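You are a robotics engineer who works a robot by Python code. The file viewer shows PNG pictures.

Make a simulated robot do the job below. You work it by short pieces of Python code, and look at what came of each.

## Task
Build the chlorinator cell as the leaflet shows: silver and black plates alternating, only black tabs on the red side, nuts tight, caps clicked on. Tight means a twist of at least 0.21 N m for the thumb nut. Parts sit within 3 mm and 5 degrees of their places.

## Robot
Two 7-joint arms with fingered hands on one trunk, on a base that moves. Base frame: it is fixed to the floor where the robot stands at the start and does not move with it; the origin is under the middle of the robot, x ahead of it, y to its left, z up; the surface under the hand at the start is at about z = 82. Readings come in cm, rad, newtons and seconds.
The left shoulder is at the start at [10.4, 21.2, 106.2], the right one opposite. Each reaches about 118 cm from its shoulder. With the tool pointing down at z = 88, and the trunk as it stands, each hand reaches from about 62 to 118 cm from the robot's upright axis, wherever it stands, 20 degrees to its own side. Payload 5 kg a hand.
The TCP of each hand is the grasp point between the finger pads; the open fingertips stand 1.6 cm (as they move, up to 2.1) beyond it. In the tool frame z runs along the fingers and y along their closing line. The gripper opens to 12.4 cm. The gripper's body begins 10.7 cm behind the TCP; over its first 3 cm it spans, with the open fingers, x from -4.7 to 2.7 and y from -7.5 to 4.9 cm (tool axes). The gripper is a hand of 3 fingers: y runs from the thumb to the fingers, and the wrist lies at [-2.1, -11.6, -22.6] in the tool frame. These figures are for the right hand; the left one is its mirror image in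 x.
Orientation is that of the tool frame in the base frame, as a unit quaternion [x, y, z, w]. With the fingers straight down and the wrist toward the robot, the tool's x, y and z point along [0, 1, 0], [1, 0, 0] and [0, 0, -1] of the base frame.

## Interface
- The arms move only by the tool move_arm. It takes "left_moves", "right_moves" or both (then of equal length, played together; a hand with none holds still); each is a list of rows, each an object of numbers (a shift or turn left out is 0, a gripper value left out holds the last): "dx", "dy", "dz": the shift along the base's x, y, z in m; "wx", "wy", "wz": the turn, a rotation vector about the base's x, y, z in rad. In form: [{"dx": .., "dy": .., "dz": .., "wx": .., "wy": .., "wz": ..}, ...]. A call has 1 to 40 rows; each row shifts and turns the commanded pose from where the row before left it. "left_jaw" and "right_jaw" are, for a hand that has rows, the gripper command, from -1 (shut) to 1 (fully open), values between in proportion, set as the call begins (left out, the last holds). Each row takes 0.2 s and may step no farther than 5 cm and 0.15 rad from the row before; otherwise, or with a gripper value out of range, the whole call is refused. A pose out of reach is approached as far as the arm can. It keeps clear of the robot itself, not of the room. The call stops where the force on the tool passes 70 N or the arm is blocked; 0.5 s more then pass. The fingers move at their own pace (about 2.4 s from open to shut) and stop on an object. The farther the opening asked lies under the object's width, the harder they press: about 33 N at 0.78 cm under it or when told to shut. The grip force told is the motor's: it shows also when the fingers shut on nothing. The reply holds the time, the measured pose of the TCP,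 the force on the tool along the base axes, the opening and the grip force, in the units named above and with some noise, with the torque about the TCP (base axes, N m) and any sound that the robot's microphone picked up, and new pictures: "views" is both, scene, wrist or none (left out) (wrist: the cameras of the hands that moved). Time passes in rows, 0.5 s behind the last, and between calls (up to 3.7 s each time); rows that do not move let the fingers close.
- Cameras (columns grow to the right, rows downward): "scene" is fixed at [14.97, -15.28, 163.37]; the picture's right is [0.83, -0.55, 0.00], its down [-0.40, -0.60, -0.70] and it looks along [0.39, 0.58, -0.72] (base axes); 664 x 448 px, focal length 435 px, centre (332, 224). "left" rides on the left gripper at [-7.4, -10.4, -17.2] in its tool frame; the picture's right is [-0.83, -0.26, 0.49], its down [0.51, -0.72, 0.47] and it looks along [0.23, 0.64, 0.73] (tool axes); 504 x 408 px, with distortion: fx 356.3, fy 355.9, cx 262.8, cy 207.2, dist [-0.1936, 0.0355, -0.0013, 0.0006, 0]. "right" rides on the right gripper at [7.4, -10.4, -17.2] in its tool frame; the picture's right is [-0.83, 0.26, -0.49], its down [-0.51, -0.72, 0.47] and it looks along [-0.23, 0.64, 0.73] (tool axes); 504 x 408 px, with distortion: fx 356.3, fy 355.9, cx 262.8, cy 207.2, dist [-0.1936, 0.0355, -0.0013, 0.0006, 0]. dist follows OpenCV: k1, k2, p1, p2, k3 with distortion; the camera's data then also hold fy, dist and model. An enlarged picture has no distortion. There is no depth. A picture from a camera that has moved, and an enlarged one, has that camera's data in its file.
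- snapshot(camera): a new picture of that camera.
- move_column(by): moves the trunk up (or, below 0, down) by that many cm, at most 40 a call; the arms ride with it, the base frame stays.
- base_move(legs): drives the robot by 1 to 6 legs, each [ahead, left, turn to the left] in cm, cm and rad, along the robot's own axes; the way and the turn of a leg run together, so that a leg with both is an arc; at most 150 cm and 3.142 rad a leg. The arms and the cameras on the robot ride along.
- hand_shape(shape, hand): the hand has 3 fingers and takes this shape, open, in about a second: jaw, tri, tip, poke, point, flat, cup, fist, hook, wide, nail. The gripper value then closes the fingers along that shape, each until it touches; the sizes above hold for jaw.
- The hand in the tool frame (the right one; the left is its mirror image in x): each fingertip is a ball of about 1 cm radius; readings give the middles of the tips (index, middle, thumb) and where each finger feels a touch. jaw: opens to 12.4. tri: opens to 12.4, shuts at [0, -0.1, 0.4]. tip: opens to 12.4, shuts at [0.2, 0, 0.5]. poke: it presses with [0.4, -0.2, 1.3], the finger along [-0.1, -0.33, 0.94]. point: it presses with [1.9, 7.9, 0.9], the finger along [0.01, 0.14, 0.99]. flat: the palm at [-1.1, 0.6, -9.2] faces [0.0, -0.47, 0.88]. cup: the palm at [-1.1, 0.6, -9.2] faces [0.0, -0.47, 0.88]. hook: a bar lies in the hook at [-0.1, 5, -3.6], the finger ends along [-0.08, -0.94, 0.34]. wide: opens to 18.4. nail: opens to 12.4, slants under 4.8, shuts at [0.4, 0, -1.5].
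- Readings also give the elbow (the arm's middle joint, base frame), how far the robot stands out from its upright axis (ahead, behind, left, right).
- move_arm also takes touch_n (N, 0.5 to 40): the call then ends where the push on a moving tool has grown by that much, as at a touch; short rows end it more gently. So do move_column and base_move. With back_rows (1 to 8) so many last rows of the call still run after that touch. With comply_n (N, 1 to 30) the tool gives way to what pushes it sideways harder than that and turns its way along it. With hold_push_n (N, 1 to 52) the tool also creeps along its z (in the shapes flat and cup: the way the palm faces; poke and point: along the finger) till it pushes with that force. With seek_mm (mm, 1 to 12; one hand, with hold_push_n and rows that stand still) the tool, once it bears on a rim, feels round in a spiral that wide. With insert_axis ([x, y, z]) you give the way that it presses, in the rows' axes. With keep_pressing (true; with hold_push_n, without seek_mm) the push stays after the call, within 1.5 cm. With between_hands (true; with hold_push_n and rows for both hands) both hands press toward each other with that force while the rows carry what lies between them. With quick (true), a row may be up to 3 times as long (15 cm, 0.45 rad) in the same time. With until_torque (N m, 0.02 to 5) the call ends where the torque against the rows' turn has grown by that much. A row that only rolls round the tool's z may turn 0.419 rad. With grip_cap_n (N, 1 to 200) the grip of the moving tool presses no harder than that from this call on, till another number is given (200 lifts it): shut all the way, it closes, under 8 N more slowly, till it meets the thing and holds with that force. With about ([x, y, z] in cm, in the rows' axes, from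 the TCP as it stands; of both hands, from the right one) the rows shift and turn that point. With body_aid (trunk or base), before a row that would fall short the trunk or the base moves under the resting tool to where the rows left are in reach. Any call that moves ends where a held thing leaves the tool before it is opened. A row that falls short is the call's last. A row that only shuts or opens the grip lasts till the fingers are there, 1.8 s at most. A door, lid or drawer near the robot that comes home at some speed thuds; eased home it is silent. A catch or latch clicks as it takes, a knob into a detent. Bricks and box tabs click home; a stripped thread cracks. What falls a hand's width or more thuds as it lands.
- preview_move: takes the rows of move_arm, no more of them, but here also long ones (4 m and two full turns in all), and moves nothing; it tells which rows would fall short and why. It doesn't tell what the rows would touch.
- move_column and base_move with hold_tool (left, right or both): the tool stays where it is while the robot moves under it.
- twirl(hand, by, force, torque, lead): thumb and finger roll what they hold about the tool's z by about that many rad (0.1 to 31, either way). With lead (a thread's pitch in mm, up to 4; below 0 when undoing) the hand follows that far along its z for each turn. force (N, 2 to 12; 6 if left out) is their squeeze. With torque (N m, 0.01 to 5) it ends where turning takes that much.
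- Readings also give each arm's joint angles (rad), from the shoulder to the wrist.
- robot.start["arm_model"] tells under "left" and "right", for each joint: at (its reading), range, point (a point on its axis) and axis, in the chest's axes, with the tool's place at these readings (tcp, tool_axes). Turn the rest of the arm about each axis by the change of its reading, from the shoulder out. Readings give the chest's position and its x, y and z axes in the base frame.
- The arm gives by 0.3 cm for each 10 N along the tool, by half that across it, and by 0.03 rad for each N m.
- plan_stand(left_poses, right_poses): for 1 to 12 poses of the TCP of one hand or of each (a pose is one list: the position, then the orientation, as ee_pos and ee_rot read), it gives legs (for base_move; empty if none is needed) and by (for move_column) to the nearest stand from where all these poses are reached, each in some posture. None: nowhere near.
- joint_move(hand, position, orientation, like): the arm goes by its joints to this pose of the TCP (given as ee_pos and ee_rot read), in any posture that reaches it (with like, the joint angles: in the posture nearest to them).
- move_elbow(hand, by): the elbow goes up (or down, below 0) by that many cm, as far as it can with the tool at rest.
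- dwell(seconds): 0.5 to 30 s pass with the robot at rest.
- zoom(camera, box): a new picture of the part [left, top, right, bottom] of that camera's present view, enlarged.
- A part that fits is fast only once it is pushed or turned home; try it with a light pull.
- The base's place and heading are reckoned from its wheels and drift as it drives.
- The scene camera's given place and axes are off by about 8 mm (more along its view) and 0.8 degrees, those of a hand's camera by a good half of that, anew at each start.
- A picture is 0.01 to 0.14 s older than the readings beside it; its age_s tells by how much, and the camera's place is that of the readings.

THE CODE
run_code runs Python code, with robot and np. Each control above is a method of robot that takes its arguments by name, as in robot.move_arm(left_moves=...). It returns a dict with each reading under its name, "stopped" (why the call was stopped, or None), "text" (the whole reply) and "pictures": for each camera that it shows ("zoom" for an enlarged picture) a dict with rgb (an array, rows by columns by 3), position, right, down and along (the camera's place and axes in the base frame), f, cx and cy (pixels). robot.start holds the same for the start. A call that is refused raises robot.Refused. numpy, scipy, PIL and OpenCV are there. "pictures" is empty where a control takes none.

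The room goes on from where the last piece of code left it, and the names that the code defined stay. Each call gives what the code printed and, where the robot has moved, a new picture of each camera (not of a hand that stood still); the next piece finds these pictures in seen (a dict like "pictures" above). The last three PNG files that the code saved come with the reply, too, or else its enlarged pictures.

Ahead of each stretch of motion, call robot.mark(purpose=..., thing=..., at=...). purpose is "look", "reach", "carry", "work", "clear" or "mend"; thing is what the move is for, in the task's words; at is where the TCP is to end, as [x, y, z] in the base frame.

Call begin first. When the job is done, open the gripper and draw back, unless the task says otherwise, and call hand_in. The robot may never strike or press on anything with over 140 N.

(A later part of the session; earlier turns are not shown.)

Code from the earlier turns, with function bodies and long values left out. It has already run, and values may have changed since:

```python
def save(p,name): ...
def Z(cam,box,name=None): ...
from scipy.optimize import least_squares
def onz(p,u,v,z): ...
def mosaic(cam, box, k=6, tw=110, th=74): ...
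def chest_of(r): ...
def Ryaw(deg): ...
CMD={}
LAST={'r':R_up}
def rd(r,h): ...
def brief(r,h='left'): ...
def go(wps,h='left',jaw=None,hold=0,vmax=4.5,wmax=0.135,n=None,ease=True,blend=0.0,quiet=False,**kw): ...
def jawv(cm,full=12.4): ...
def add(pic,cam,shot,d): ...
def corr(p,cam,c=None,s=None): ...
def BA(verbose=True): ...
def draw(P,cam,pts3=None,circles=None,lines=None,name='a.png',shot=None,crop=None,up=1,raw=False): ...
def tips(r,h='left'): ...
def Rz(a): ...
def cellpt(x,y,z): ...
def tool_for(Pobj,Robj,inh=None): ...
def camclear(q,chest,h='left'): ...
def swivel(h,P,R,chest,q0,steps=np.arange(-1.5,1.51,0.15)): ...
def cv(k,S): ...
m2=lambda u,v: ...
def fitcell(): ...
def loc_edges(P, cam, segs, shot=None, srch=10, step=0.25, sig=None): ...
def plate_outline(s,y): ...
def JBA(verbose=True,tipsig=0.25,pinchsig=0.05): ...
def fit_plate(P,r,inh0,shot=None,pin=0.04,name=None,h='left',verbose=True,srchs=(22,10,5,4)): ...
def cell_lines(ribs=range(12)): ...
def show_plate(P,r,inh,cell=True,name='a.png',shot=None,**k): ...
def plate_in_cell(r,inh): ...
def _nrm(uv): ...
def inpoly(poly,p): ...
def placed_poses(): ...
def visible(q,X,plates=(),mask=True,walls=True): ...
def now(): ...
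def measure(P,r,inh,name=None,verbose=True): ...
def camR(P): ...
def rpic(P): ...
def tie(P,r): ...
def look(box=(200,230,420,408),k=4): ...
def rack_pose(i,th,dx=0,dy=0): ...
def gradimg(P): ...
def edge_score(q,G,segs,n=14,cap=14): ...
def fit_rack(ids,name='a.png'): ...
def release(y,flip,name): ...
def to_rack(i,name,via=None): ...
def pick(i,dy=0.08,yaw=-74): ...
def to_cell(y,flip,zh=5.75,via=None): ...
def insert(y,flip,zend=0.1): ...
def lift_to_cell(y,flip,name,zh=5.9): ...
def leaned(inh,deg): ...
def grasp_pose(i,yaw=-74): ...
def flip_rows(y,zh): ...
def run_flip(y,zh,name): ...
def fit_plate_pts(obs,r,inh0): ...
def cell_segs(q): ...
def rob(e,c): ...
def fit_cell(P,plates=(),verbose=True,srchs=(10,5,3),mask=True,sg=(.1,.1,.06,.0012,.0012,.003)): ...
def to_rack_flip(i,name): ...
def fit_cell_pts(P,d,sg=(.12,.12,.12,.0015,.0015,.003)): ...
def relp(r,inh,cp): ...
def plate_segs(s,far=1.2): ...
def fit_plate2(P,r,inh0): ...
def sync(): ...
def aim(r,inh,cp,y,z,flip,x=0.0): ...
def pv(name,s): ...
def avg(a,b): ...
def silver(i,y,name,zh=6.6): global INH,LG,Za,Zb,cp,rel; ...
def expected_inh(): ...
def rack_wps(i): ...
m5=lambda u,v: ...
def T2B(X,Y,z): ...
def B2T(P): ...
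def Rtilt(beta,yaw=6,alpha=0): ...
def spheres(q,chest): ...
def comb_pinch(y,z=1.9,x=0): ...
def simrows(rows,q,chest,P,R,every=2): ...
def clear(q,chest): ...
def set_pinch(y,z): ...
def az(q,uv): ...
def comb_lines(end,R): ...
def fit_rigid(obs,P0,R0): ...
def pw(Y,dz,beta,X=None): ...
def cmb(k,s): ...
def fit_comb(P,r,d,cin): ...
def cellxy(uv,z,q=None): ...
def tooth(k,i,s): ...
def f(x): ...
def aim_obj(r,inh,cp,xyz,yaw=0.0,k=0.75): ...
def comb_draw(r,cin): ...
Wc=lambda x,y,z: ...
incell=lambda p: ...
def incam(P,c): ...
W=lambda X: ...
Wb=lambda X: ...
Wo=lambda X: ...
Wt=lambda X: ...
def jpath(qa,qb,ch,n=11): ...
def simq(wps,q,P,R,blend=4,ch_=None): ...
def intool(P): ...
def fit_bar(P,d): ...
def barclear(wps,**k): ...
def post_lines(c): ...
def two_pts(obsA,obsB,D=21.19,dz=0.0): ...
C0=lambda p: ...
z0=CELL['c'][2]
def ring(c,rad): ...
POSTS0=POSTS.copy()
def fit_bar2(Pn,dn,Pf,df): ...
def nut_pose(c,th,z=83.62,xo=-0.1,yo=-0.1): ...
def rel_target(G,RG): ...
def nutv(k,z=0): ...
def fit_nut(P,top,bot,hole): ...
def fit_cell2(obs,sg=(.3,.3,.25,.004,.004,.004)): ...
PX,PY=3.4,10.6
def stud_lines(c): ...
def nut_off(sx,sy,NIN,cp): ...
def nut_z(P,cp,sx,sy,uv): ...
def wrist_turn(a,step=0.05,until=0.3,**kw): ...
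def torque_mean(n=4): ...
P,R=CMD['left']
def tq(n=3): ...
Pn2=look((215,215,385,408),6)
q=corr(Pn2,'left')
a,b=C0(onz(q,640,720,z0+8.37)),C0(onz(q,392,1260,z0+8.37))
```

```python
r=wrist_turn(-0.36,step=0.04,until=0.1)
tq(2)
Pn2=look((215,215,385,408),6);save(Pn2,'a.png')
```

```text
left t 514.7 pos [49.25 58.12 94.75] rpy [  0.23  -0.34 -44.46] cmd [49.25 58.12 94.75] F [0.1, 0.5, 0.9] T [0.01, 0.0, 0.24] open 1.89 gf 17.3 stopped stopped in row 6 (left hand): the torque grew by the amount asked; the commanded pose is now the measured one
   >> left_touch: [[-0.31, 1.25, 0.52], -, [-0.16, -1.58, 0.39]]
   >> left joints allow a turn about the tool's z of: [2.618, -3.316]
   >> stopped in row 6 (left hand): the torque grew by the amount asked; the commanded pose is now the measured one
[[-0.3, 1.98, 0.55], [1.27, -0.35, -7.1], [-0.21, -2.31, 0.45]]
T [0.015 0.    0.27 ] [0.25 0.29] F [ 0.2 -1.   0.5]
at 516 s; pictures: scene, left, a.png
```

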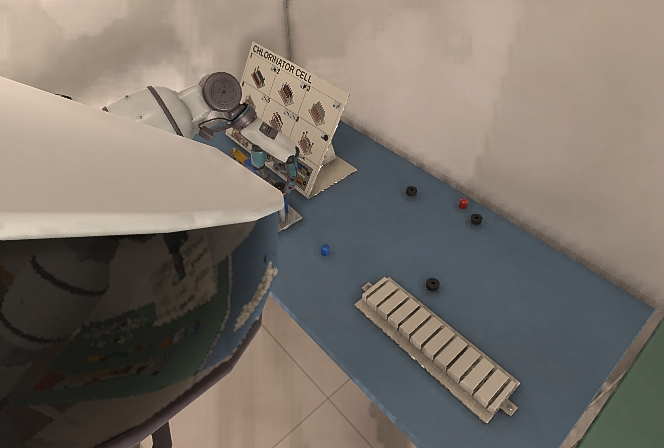

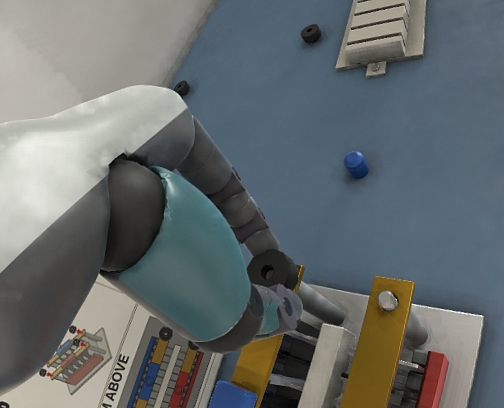

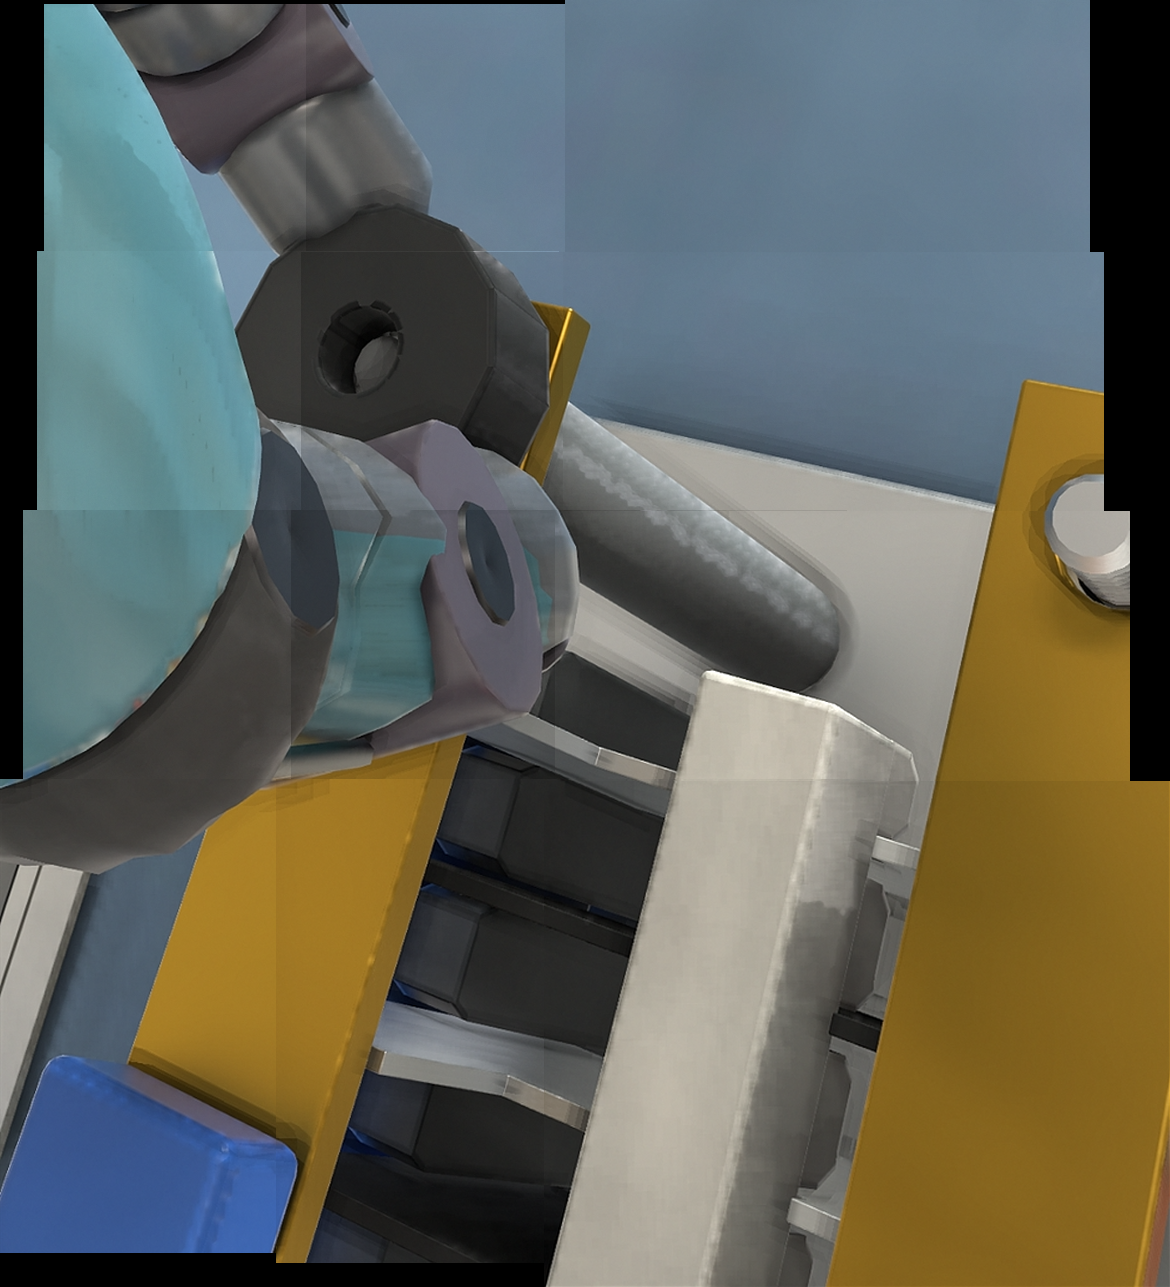

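```python
r=wrist_turn(-0.15,step=0.03,until=0.07,grip_cap_n=20)
tq(2)
Pn2=look((215,215,385,408),6);save(Pn2,'a.png')
```

```text
left t 517.3 pos [49.25 58.1  94.73] rpy [  0.14  -0.65 -52.8 ] cmd [49.25 58.12 94.75] F [0.7, -0.4, -0.2] T [-0.03, 0.01, 0.33] open 1.96 gf 20.2 stopped None
   >> left_touch: [[-0.36, 1.25, 0.59], -, [-0.08, -1.66, 0.42]]
   >> left joints allow a turn about the tool's z of: [2.443, -3.316]
[[-0.3, 1.98, 0.55], [1.27, -0.35, -7.1], [-0.23, -2.26, 0.36]]
T [-0.01  -0.035  0.34 ] [0.32 0.36] F [ 1.4 -2.  -0.1]
at 518 s; pictures: scene, left, a.png
```

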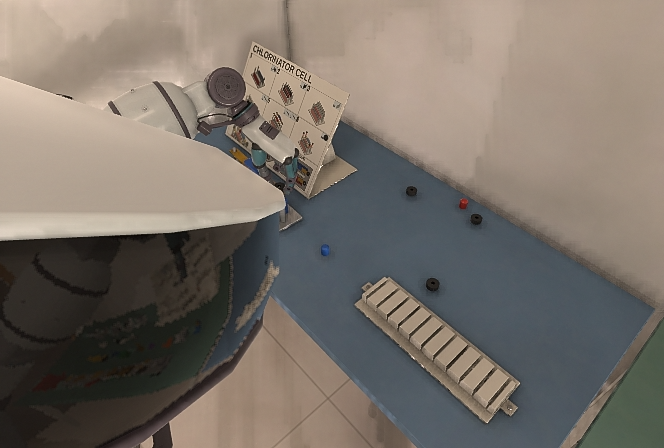

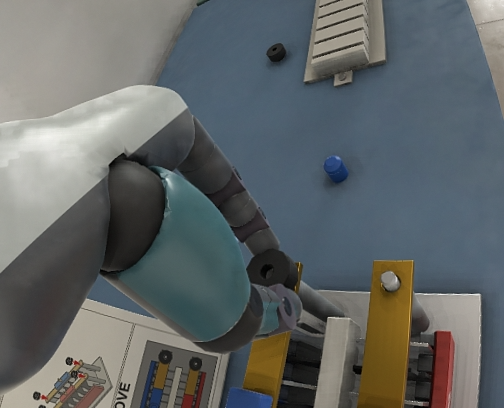

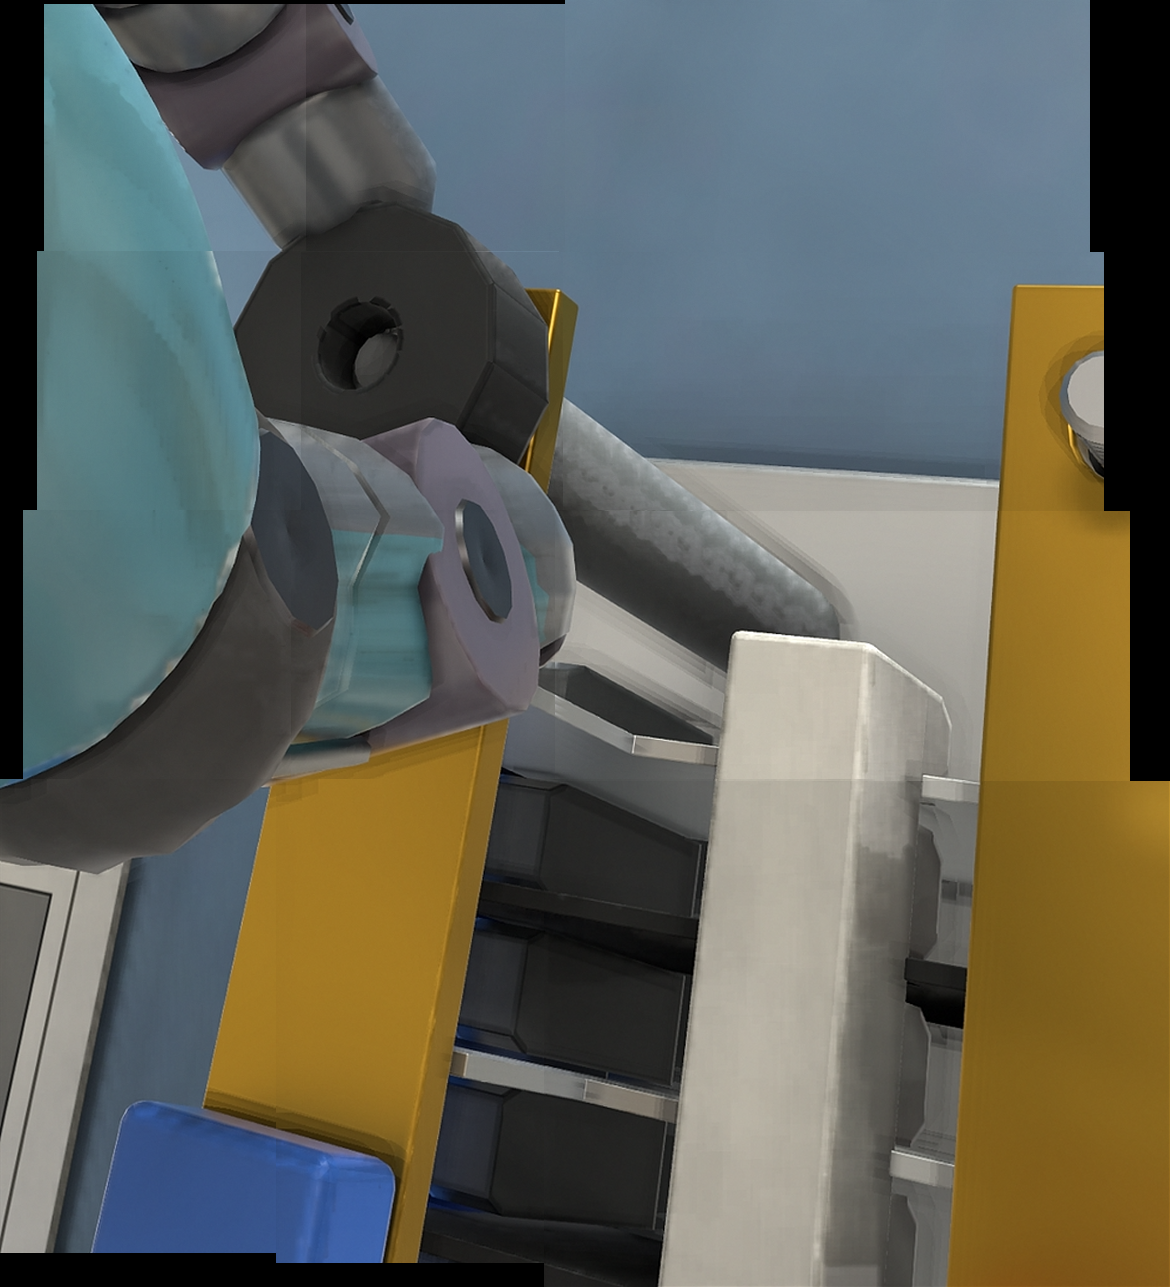

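```python
Ps=mosaic('scene',[396,178,428,204],24);save(Ps,'a.png')
POSTS=np.vstack([POSTS0,[cellpt(3.4,0,12.4),cellpt(-3.4,0,12.4)],[cellpt(sx*3.4+dx,sy*10.6+dy,11.8) for sx in(-1,1) for sy in(-1,1) for dx,dy in((1.5,0),(-1.5,0),(0,1.5),(0,-1.5))]])
P,R=CMD['left'];r=LAST['r'];q0=np.array(r['left_joint angles']);ch=chest_of(r);print(q0,r['left_elbow'])
B=np.array([84.42,47.86,83.7])
for th in (10,-10,-30,-50):
    wps=[(P+[0,0,4.5],R),(np.array([62,50,97.]),Ryaw((th-50)/2)),(B+[-3,-0.5,8],Ryaw(th)),(B,Ryaw(th))]
    qe=simq(wps,q0,P,R,blend=3);print(th,clear(qe,ch))
```

```text
[-0.065  1.107  0.522  1.796  1.702 -1.33  -0.963] [0.24, 65.21, 111.93]
  end q [ 0.97  0.75 -0.49  1.33  0.65 -1.07  0.39] elbow [ 29.  53. 104.] min clear leaf/wall/table/cell [9.9 6.3 3.9 2.9] margin 0.62 max step 0.24 rows 14
10 leaf 9.9 fore13 | wall 6.3 pip | table 3.9 pip | cell 2.9 fore35
  end q [ 1.    0.77 -0.5   1.24  0.95 -1.   -0.09] elbow [ 29.  53. 105.] min clear leaf/wall/table/cell [6.1 6.4 3.9 3. ] margin 0.66 max step 0.28 rows 13
-10 leaf 6.1 fore0 | wall 6.4 pip | table 3.9 pip | cell 3.0 fore23
  end q [ 1.07  0.75 -0.5   1.1   1.23 -1.07 -0.61] elbow [ 31.  53. 106.] min clear leaf/wall/table/cell [2.9 6.8 3.9 3.7] margin 0.66 max step 0.28 rows 13
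-30 leaf 2.9 fore0 | wall 6.8 palm2 | table 3.9 pip | cell 3.7 fore23
  end q [ 1.18  0.7  -0.52  0.89  1.4  -1.24 -1.07] elbow [ 35.  51. 108.] min clear leaf/wall/table/cell [1.4 7.  3.9 4.3] margin 0.66 max step 0.27 rows 13
-50 leaf 1.5 fore9 | wall 7.0 palm2 | table 3.9 pip | cell 5.3 fore42
at 518 s; pictures: a.png
```

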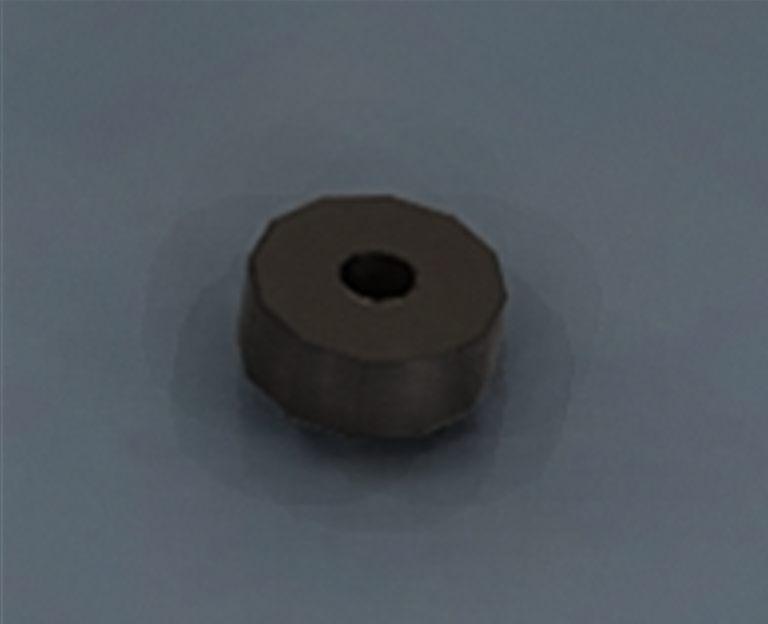

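```python
def flats(q,uvs,z=83.62):
    V=np.array([onz(q,*uv,z) for uv in uvs])[:,:2]
    s=least_squares(lambda c:np.linalg.norm(V-c,axis=1)-1.5,V.mean(0));c=s.x
    a=np.arctan2((V-c)[:,1],(V-c)[:,0]);m=np.angle(np.exp(12j*a).mean())/12
    f=(np.degrees(m)+15+15)%30-15;print('centre',c,'flat normal',round(f,1),'res',s.fun.round(2));return c,f
cB,fB=flats(corr(Ps,'scene'),[(390,195),(456,216),(497,252),(507,296),(323,198),(272,222),(248,262)])
th=fB
G,RG=nut_pose([84.42,47.86],th,z=83.7)
P,R=CMD['left']
robot.mark(purpose="clear",thing="thumb nut",at=list(P+[0,0,4.5]))
r=go([(P,R)],jaw=jawv(4.4),n=1,hold=1,quiet=True)
robot.mark(purpose="reach",thing="thumb nut",at=list(G))
wps=[(P+[0,0,5],R),(np.array([62,50,98.]),Ryaw(-28)),(G+[-3,-0.5,9],RG),(G+[0,0,5],RG),(G+[0,0,1.9],RG)]
qe=simq(wps,q0,P,R,blend=3)
r=go(wps,blend=2.5,vmax=4.2)
q1=np.array(r['left_joint angles']);print(q1,r['left_elbow'],clear(q1,chest_of(r)))
Pn=look((235,225,335,335),7);save(Pn,'a.png')
```

```text
centre [84.306 47.772] flat normal -1.0 res [ 0.    0.01  0.01 -0.02 -0.01 -0.01  0.  ]
  end q [ 1.01  0.79 -0.51  1.3   0.83 -1.04  0.15] elbow [ 29.  54. 105.] min clear leaf/wall/table/cell [7.9 6.2 5.8 4.1] margin 0.65 max step 0.29 rows 13
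left t 523.5 pos [84.63 47.89 85.6 ] rpy [-0.16 -0.16 -1.62] cmd [84.522 47.958 85.6  ] F [0.5, -0.1, 0.1] T [-0.02, 0.06, 0.03] open 4.37 gf 0.0 stopped None
   >> left joints allow a turn about the tool's z of: [1.396, -2.443]
[ 0.983  0.752 -0.431  1.304  0.801 -1.068  0.096] [28.83, 52.96, 104.41] leaf 7.8 fore0 | wall 6.1 pip | table 5.9 pip | cell 3.1 fore35
at 523 s; pictures: scene, left, a.png
```

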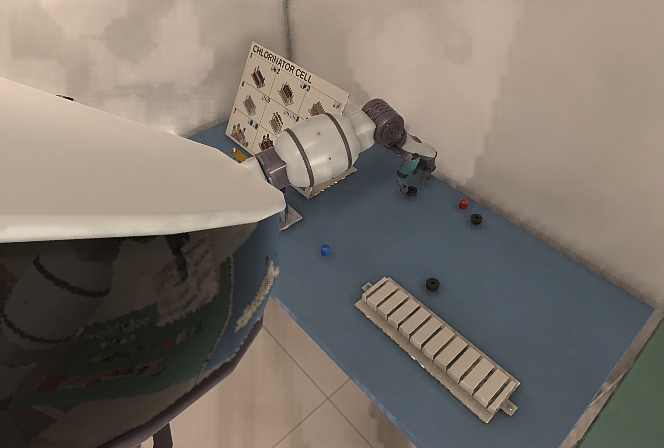

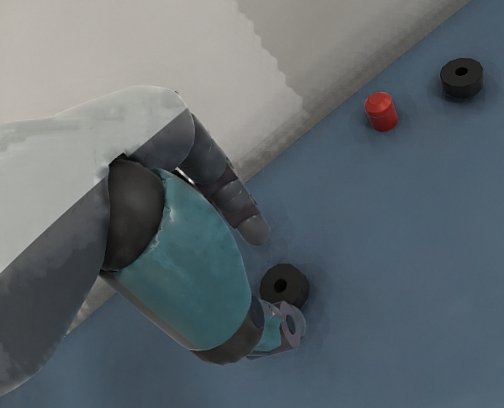

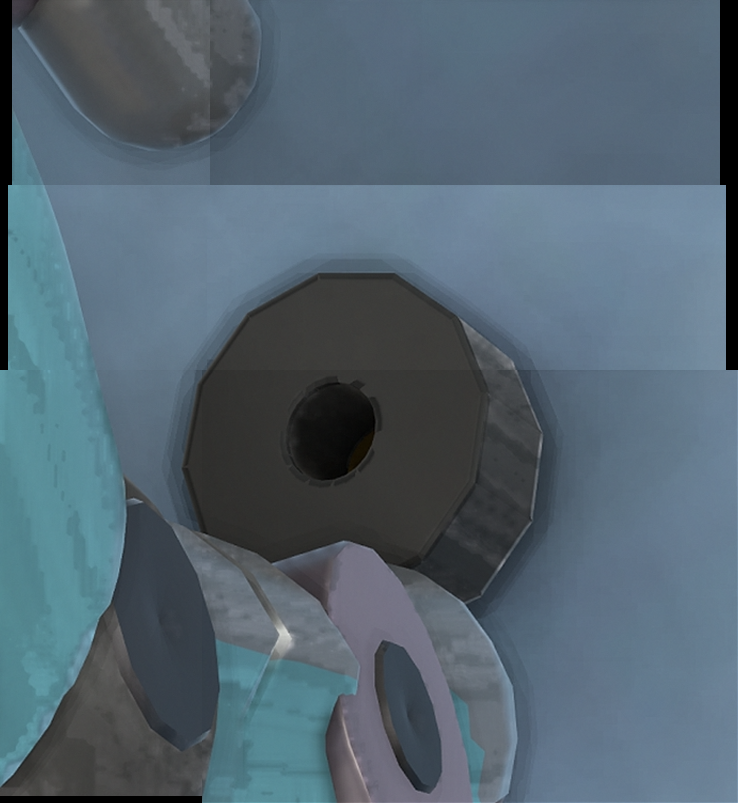

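```python
def pick_nut(Pn,uvs,dest,xo=-0.1,yo=-0.14):
    c,f=flats(corr(Pn,'left'),uvs);pt,Rt=rd(LAST['r'],'left');th0=np.degrees(np.arctan2(Rt[1,1],Rt[0,1]));th=th0+((f-th0+15)%30-15)
    G,RG=nut_pose(c,th,z=83.73,xo=xo,yo=yo);Pg,Rg=rel_target(G,RG);print('shift',G-pt,th)
    r=go([(Pg,Rg)],vmax=0.7,touch_n=4)
    P,R=CMD['left']
    r=go([(P+[0,0,0.06 if r['stopped'] else 0],R)],jaw=-1,n=1,hold=5,grip_cap_n=6)
    if 2.2<r['left_opening']<3.2:
        robot.mark(purpose="carry",thing="thumb nut",at=list(dest))
        r=go([(P+[0,0,3.0],R)],vmax=1.5)
    return r
r=pick_nut(Pn,[(319,273),(395,273),(458,316),(491,394),(476,486),(247,315),(199,386),(183,468)],cellpt(3.4,10.6,12.3))
Pn=look((215,215,325,345),6);save(Pn,'a.png')
```

```text
centre [84.333 47.919] flat normal -1.5 res [ 0.01 -0.   -0.01  0.01 -0.    0.   -0.01  0.  ]
shift [-0.154  0.125 -1.87 ] -1.5126542472024627
left t 524.8 pos [84.3  48.13 83.68] rpy [ 0.08  0.24 -1.13] cmd [84.368 48.083 83.73 ] F [0.2, 0.6, 0.8] T [-0.05, -0.04, 0.03] open 4.37 gf 0.0 stopped None
   >> left_touch: [[-0.48, 3.42, 1.67], -, -]
   >> left joints allow a turn about the tool's z of: [1.396, -2.443]
left t 527.2 pos [84.31 48.12 83.71] rpy [ 0.08  0.08 -1.13] cmd [84.368 48.083 83.73 ] F [0.3, 0.7, 1.7] T [-0.03, -0.07, -0.02] open 2.38 gf 6.5 stopped None
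   >> left_touch: [[-0.34, 1.8, 0.72], -, [-0.07, -1.43, 0.37]]
   >> left joints allow a turn about the tool's z of: [1.396, -2.443]
left t 528.6 pos [84.49 47.99 86.57] rpy [ 0.16  0.16 -1.13] cmd [84.368 48.083 86.73 ] F [0.2, -0.3, 0.0] T [-0.04, 0.02, -0.04] open 2.38 gf 6.1 stopped None
   >> left_touch: [[-0.3, 1.52, 0.47], -, [-0.06, -1.4, 0.44]]
   >> left joints allow a turn about the tool's z of: [1.396, -2.443]
at 529 s; pictures: scene, left, a.png
```

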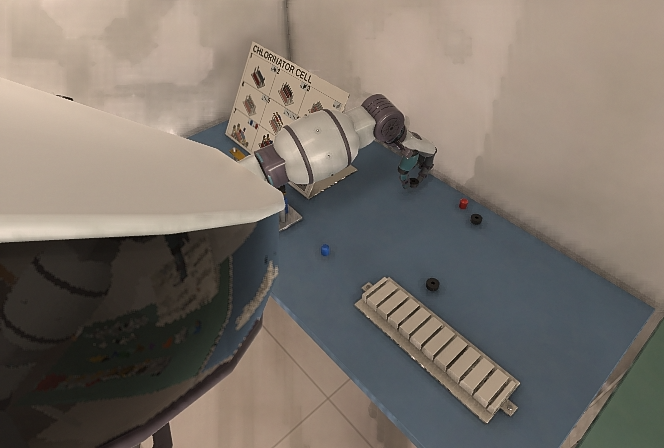

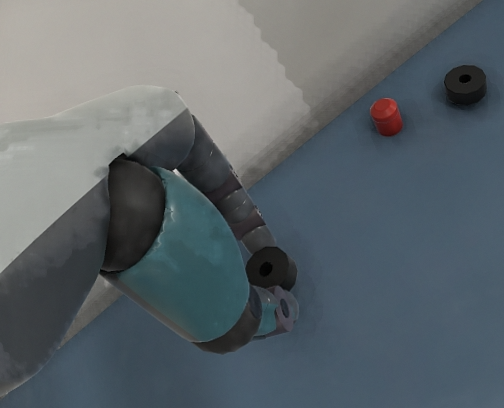

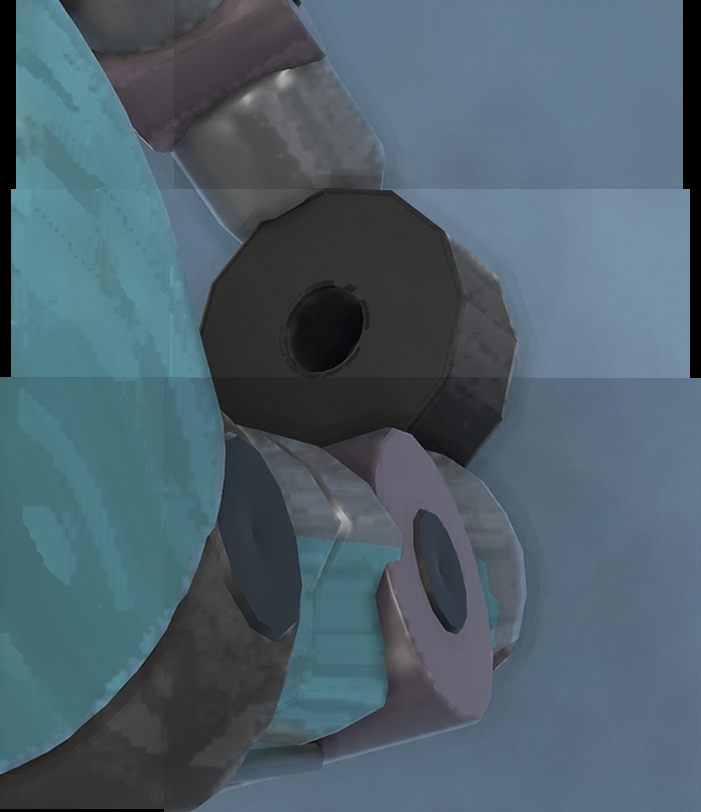

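```python
NIN=fit_nut(Pn,{0:(324,189),1:(389,191),2:(444,232),3:(463,299),4:(447,376),10:(212,282),11:(259,221),9:(200,331)},{2:(497,272),3:(517,340),4:(503,418)},(324,328))
print(LAST['r']['left_fingertips'])
```

```text
res [ 3.5 -3.9  4.6 -2.   0.1 -2.1  1.2  0.3 -1.   2.8  2.4 -5.1  3.8 -3.8 -6.  19.1 -2.1 -0.  -1.7 -0.5 -4.4 -1.6 -0.6 -3.5  4.1]
nut top in tool [-0.066  0.241  0.269] [ 0.2 -0.2 -4.6] bottom [-0.061  0.247  1.909]
[[-0.17, 2.18, 0.5], [1.34, -0.36, -7.04], [-0.01, -2.32, 0.38]]
at 529 s; pictures: none, as the robot has not moved
```

```python
NIN=fit_nut(Pn,{0:(324,189),1:(389,191),2:(444,232),3:(463,299),4:(447,376),10:(212,282),11:(259,221)},{2:(497,272),3:(517,340),4:(503,418)},(324,328))
def carry_nut(sx,sy,mids,th=6,h=1.2):
    S1=cellpt(sx*PX,sy*PY,11.2);Rn=Ryaw(th);nb=NIN[0]+NIN[1]@[0,0,-1.64];Pt_=S1+[0,0,h]-Rn@nb
    wps=mids+[(Pt_+[0,0,2.2],Rn),(Pt_,Rn)];print(Pt_)
    simq(wps,np.array(LAST['r']['left_joint angles']),*CMD['left'],blend=2.5,ch_=chest_of(LAST['r']));return wps
wps=carry_nut(1,1,[(np.array([76,47.5,94.]),Ryaw(0)),(np.array([56,56,99.5]),Ryaw(2)),(np.array([48.5,72,99.5]),Ryaw(6))])
```

```text
res [ 0.5 -1.   2.1 -1.2 -1.3 -2.7  1.2 -0.6  0.2  2.9  0.2  1.4  0.9  1.2 -1.6  0.5  0.3 -0.2 -1.1 -0.3 -1.3 -0.1  0.6]
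nut top in tool [-0.119  0.096  0.082] [-0.4  0.5 -3.3] bottom [-0.129  0.082  1.722]
[46.836 79.219 96.991]
  end q [-0.23  1.03  0.85  1.66  1.27 -1.16 -0.23] elbow [ -5.  64. 111.] min clear leaf/wall/table/cell [8.2 7.5 7.8 4. ] margin 0.49 max step 0.31 rows 16
at 529 s; pictures: none, as the robot has not moved
```

```python
r=go(wps,blend=2.5,vmax=4.0,hold=1)
print(r['left_joint angles'],r['left_elbow'])
Pb=look((215,100,504,408),4);save(Pb,'a.png')
```

```text
left t 532.7 pos [46.9  79.31 96.91] rpy [-0.16  0.01  5.68] cmd [46.836 79.219 96.991] F [-0.1, -0.6, -1.0] T [-0.01, -0.02, -0.02] open 2.39 gf 5.7 stopped None
   >> left_touch: [[-0.31, 1.5, 0.51], -, [0.1, -1.44, 0.37]]
   >> left joints allow a turn about the tool's z of: [2.793, -2.443]
[-0.112, 0.976, 0.834, 1.663, 1.213, -1.248, -0.264] [-3.79, 62.18, 107.89]
at 533 s; pictures: scene, left, a.png
```

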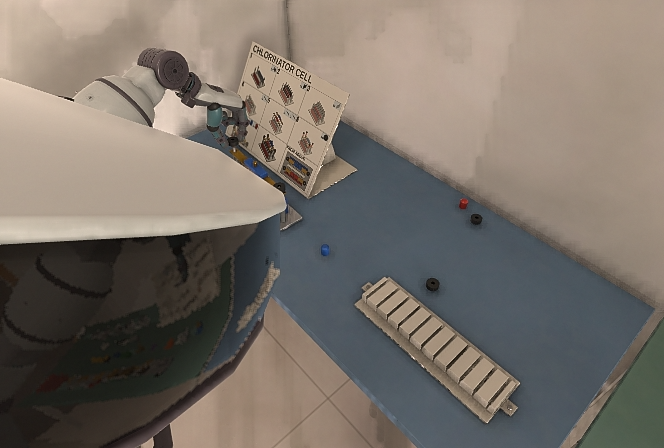

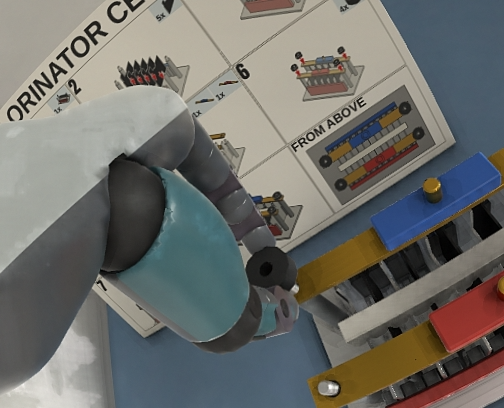

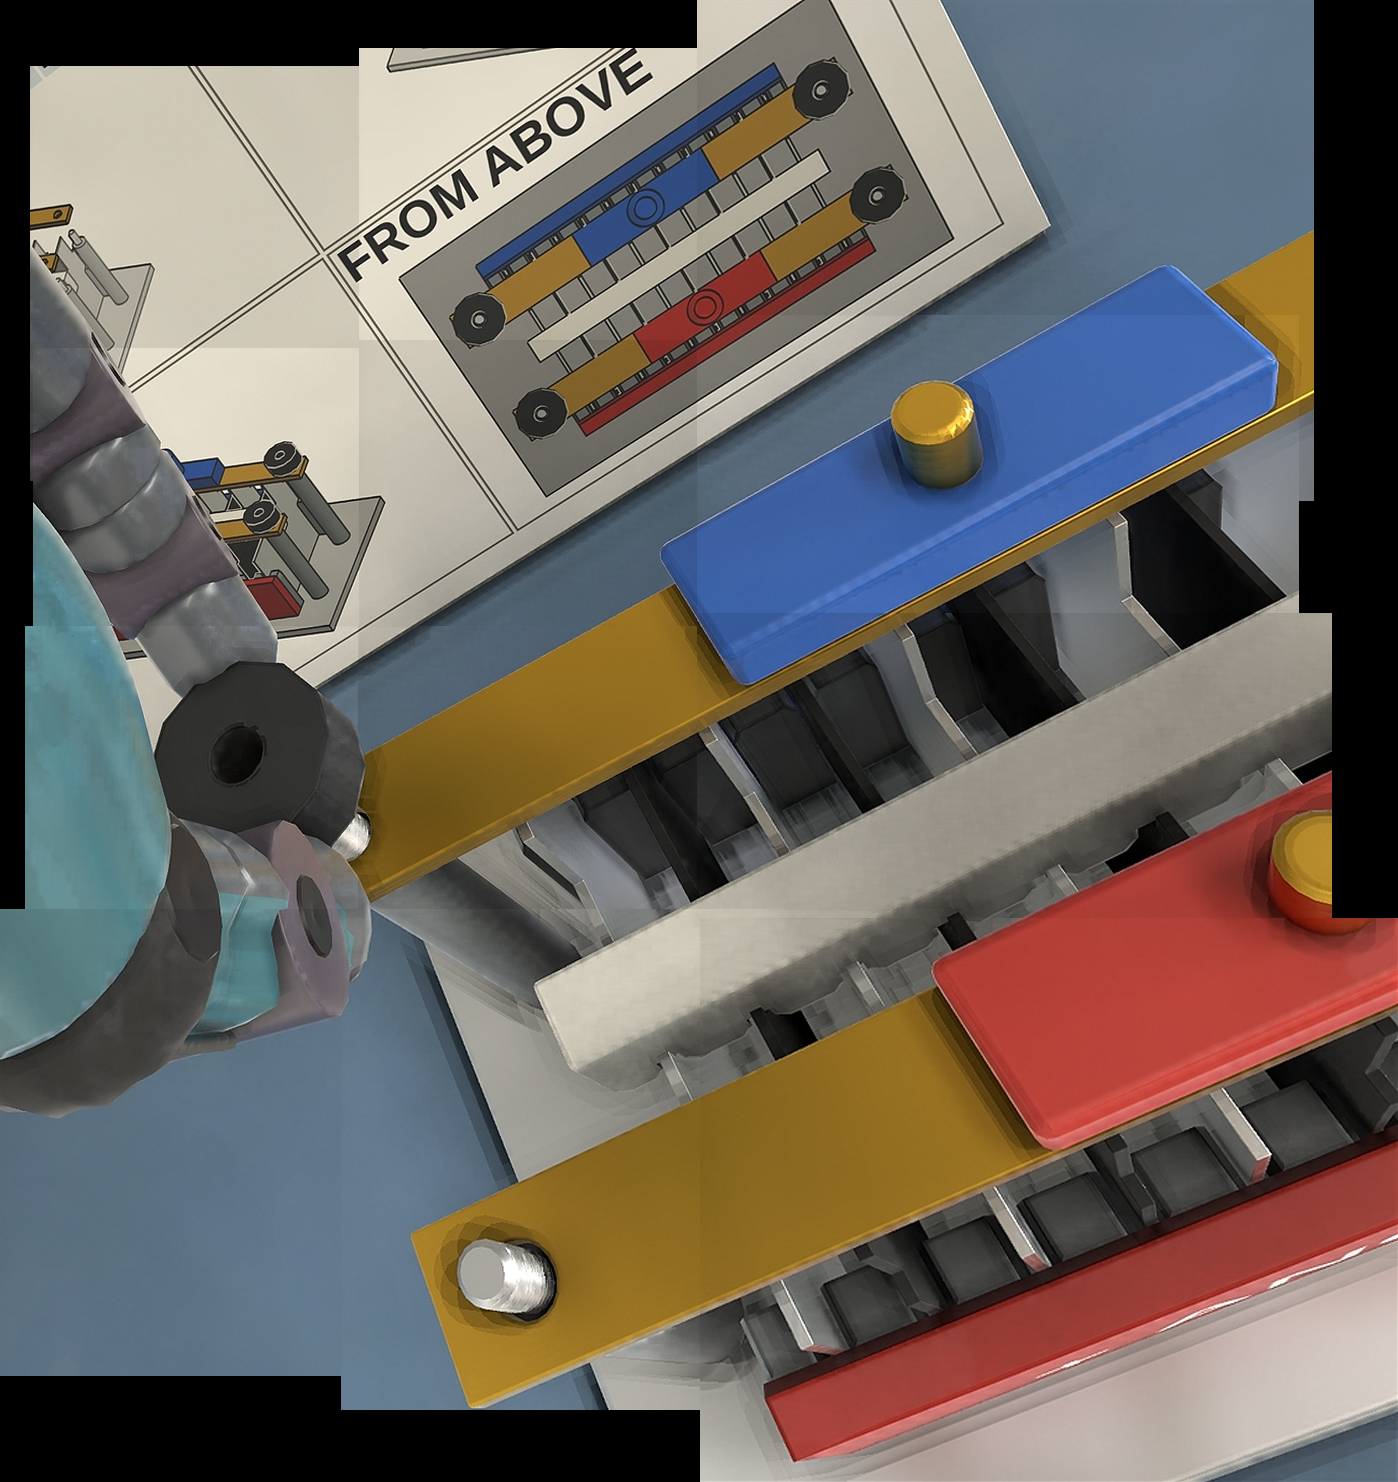

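```python
Pn=look((265,250,385,408),7)
cp=fit_cell2([(Pb,[((-PX,PY,11.2),(483,1270)),((PX,PY,9.93),(345,833))],1.5),(Pb,[((-5.275,9.154,5.0),(764,1385)),((-6.1,9.154,5.0),(795,1461)),((PX,0,12.39),(932,408)),((0.68,9.12,8.27),(534,986))],5)])
draw(Pn,'left',lines=stud_lines(cp),name='a.png')
e=nut_off(1,1,NIN,cp)
```

```text
[-0.7 -0.2  0.7  0.3  0.6  1.8  0.4 -0.6  0.7  0.5 -1.2 -3.2]
cell shift [0.133 0.125 0.26 ] [ 0.527 -1.911  3.784]
stud - nut bottom (base) [-0.007  0.054 -0.847]
at 533 s; pictures: a.png
```

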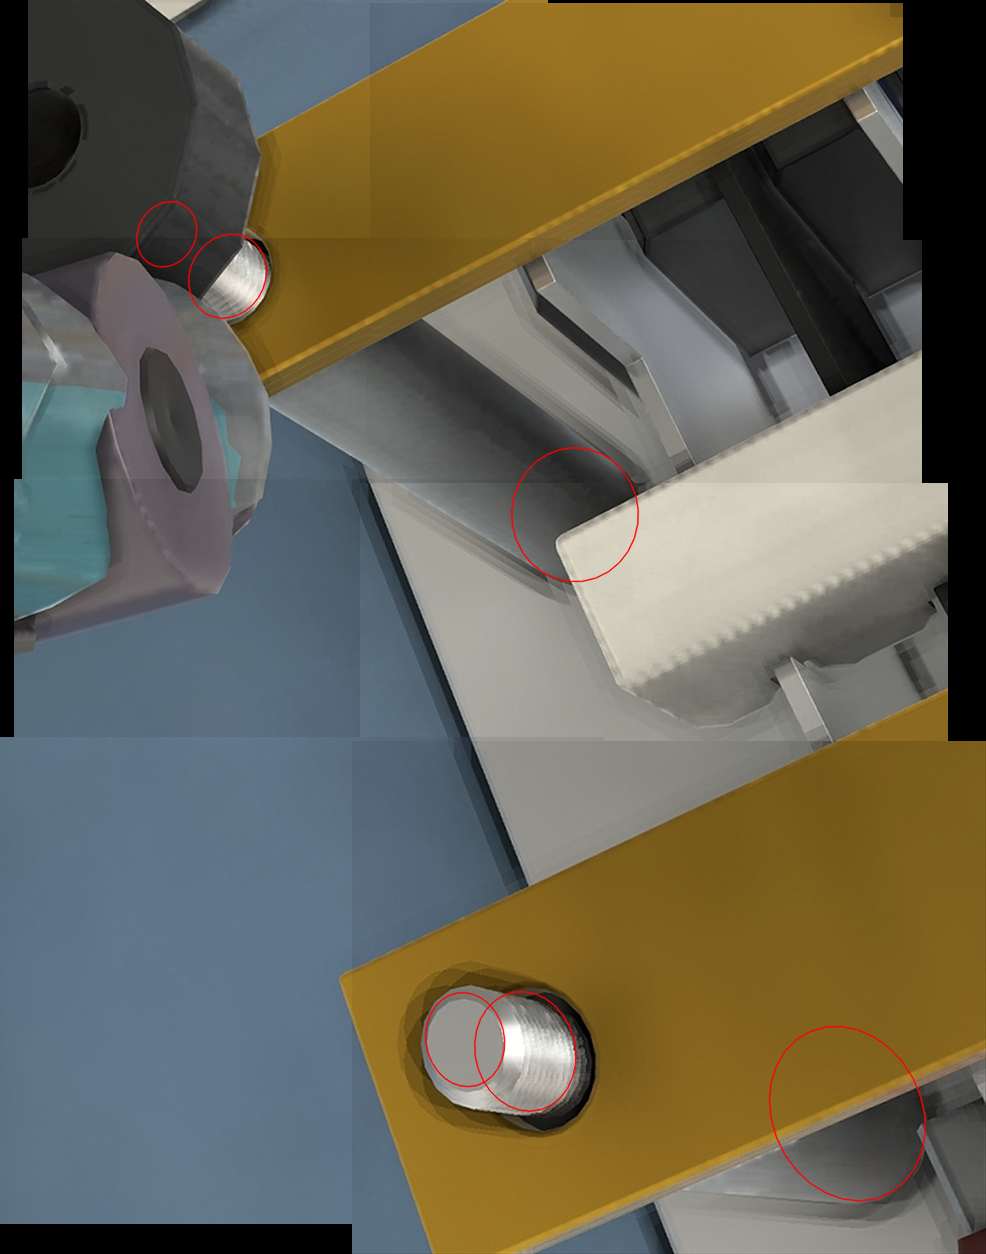

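```python
P,R=CMD['left'];p0,_=rd(r,'left');d=np.array([0.03,0.06,0])
r=go([(P+d+[0,0,-0.6],R),(P+d+[0,0,-2.4],R)],vmax=0.25,touch_n=2.5)
print(rd(r,'left')[0]-p0,r['left_fingertips'])
Pn=look((215,215,385,408),6);save(Pn,'a.png')
```

```text
left t 535.4 pos [46.88 79.34 95.19] rpy [0.   0.   5.68] cmd [46.88 79.34 95.19] F [-0.2, 0.2, 1.0] T [0.02, 0.01, 0.05] open 2.16 gf 6.0 stopped stopped in row 11 (left hand): the force on the tool changed by as much as was asked; the commanded pose now lies on the row's line, as far along as the tool got
   >> left_touch: [[-0.26, 1.5, 0.48], -, [0.02, -1.5, 0.45]]
   >> left joints allow a turn about the tool's z of: [2.793, -2.967]
   >> stopped in row 11 (left hand): the force on the tool changed by as much as was asked; the commanded pose now lies on the row's line, as far along as the tool got
[-0.02  0.03 -1.72] [[-0.17, 2.18, 0.5], [1.31, -0.26, -7.11], [-0.14, -2.23, 0.38]]
at 535 s; pictures: scene, left, a.png
```

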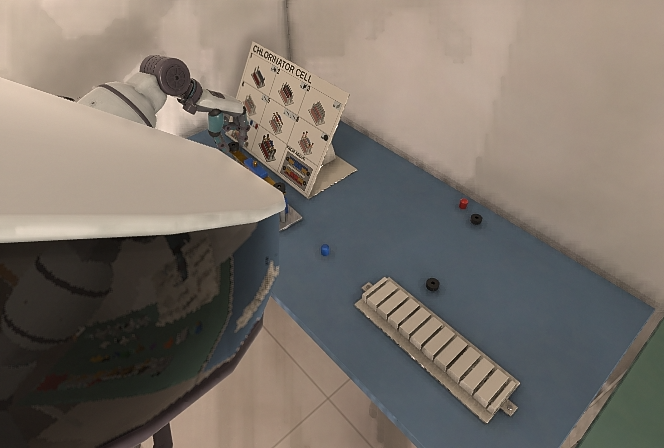

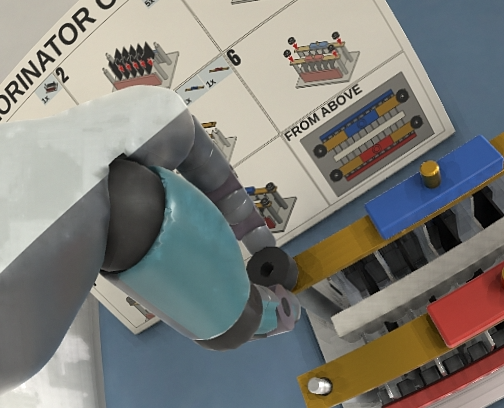

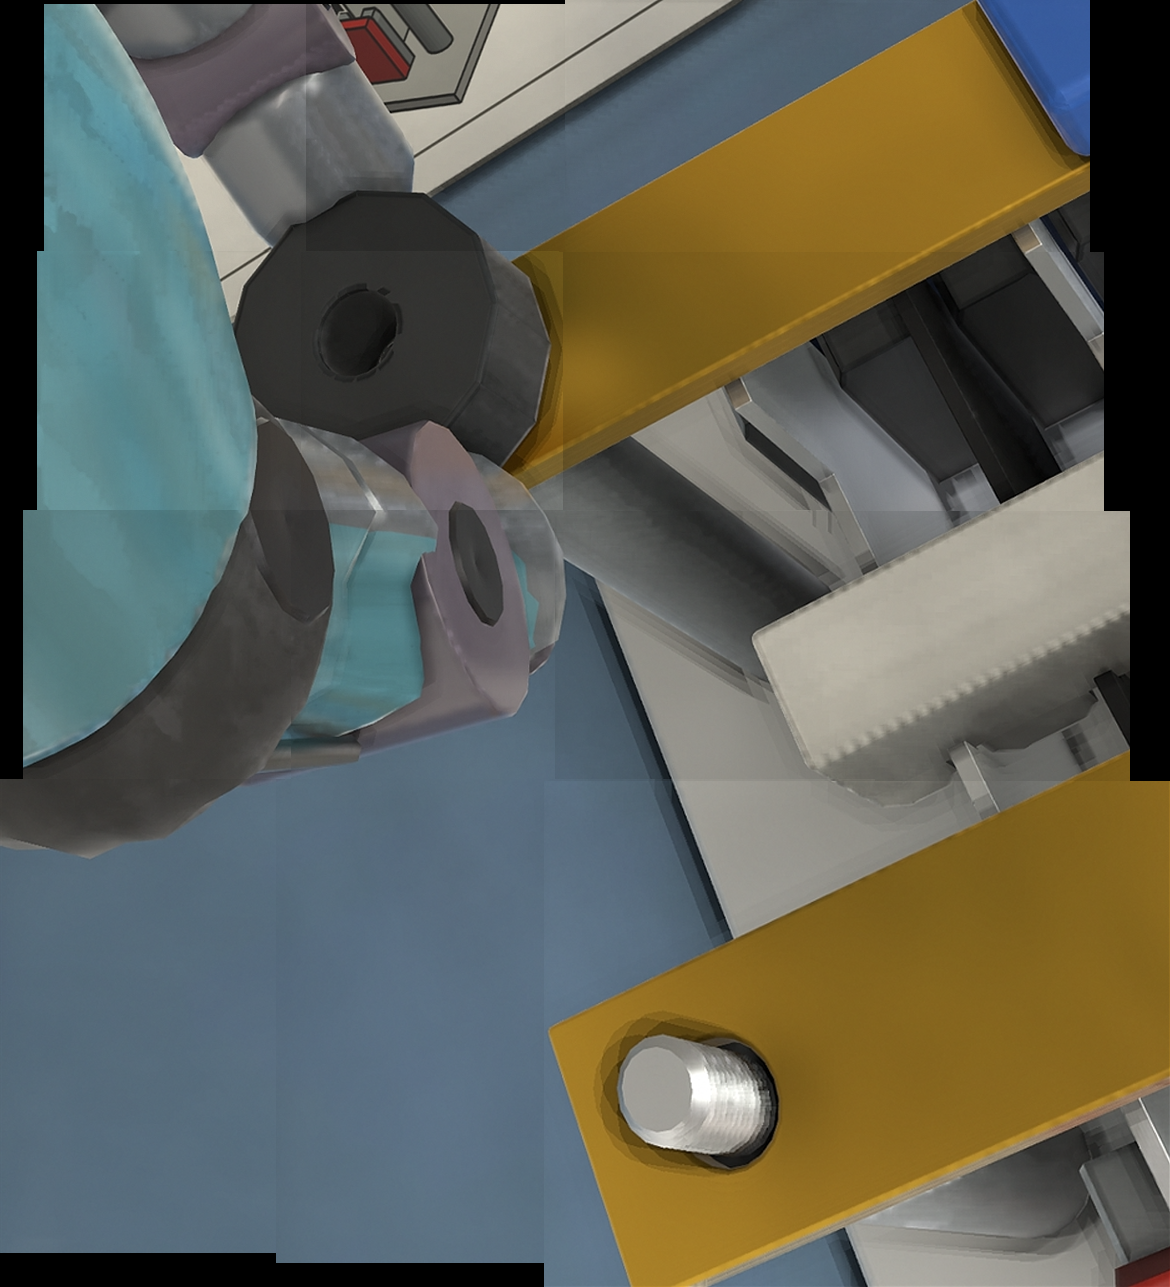

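```python
robot.mark(purpose="work",thing="thumb nut",at=list(CMD['left'][0]-[0,0,0.5]))
r=robot.twirl(hand='left',by=15,force=7,torque=0.1,lead=2.0);LAST['r']=r;brief(r);print(r['left_fingertips'])
Pn2=look((215,215,385,408),6);save(Pn2,'a.png');Z('left',[252,253,284,285],'b.png');
```

```text
left t 583.0 pos [46.86 79.37 94.7 ] rpy [0.   0.   5.68] cmd [46.88 79.34 95.19] F [0.0, -0.3, 0.5] T [-0.03, 0.0, -0.01] open 3.05 gf 0.1 stopped None
   >> fingers rolled: 14.975
   >> strokes: 24
[[-0.29, 2.69, 0.62], [1.24, -0.25, -6.2], [0.14, -2.7, 0.39]]
at 583 s; pictures: scene, left, a.png, b.png
```

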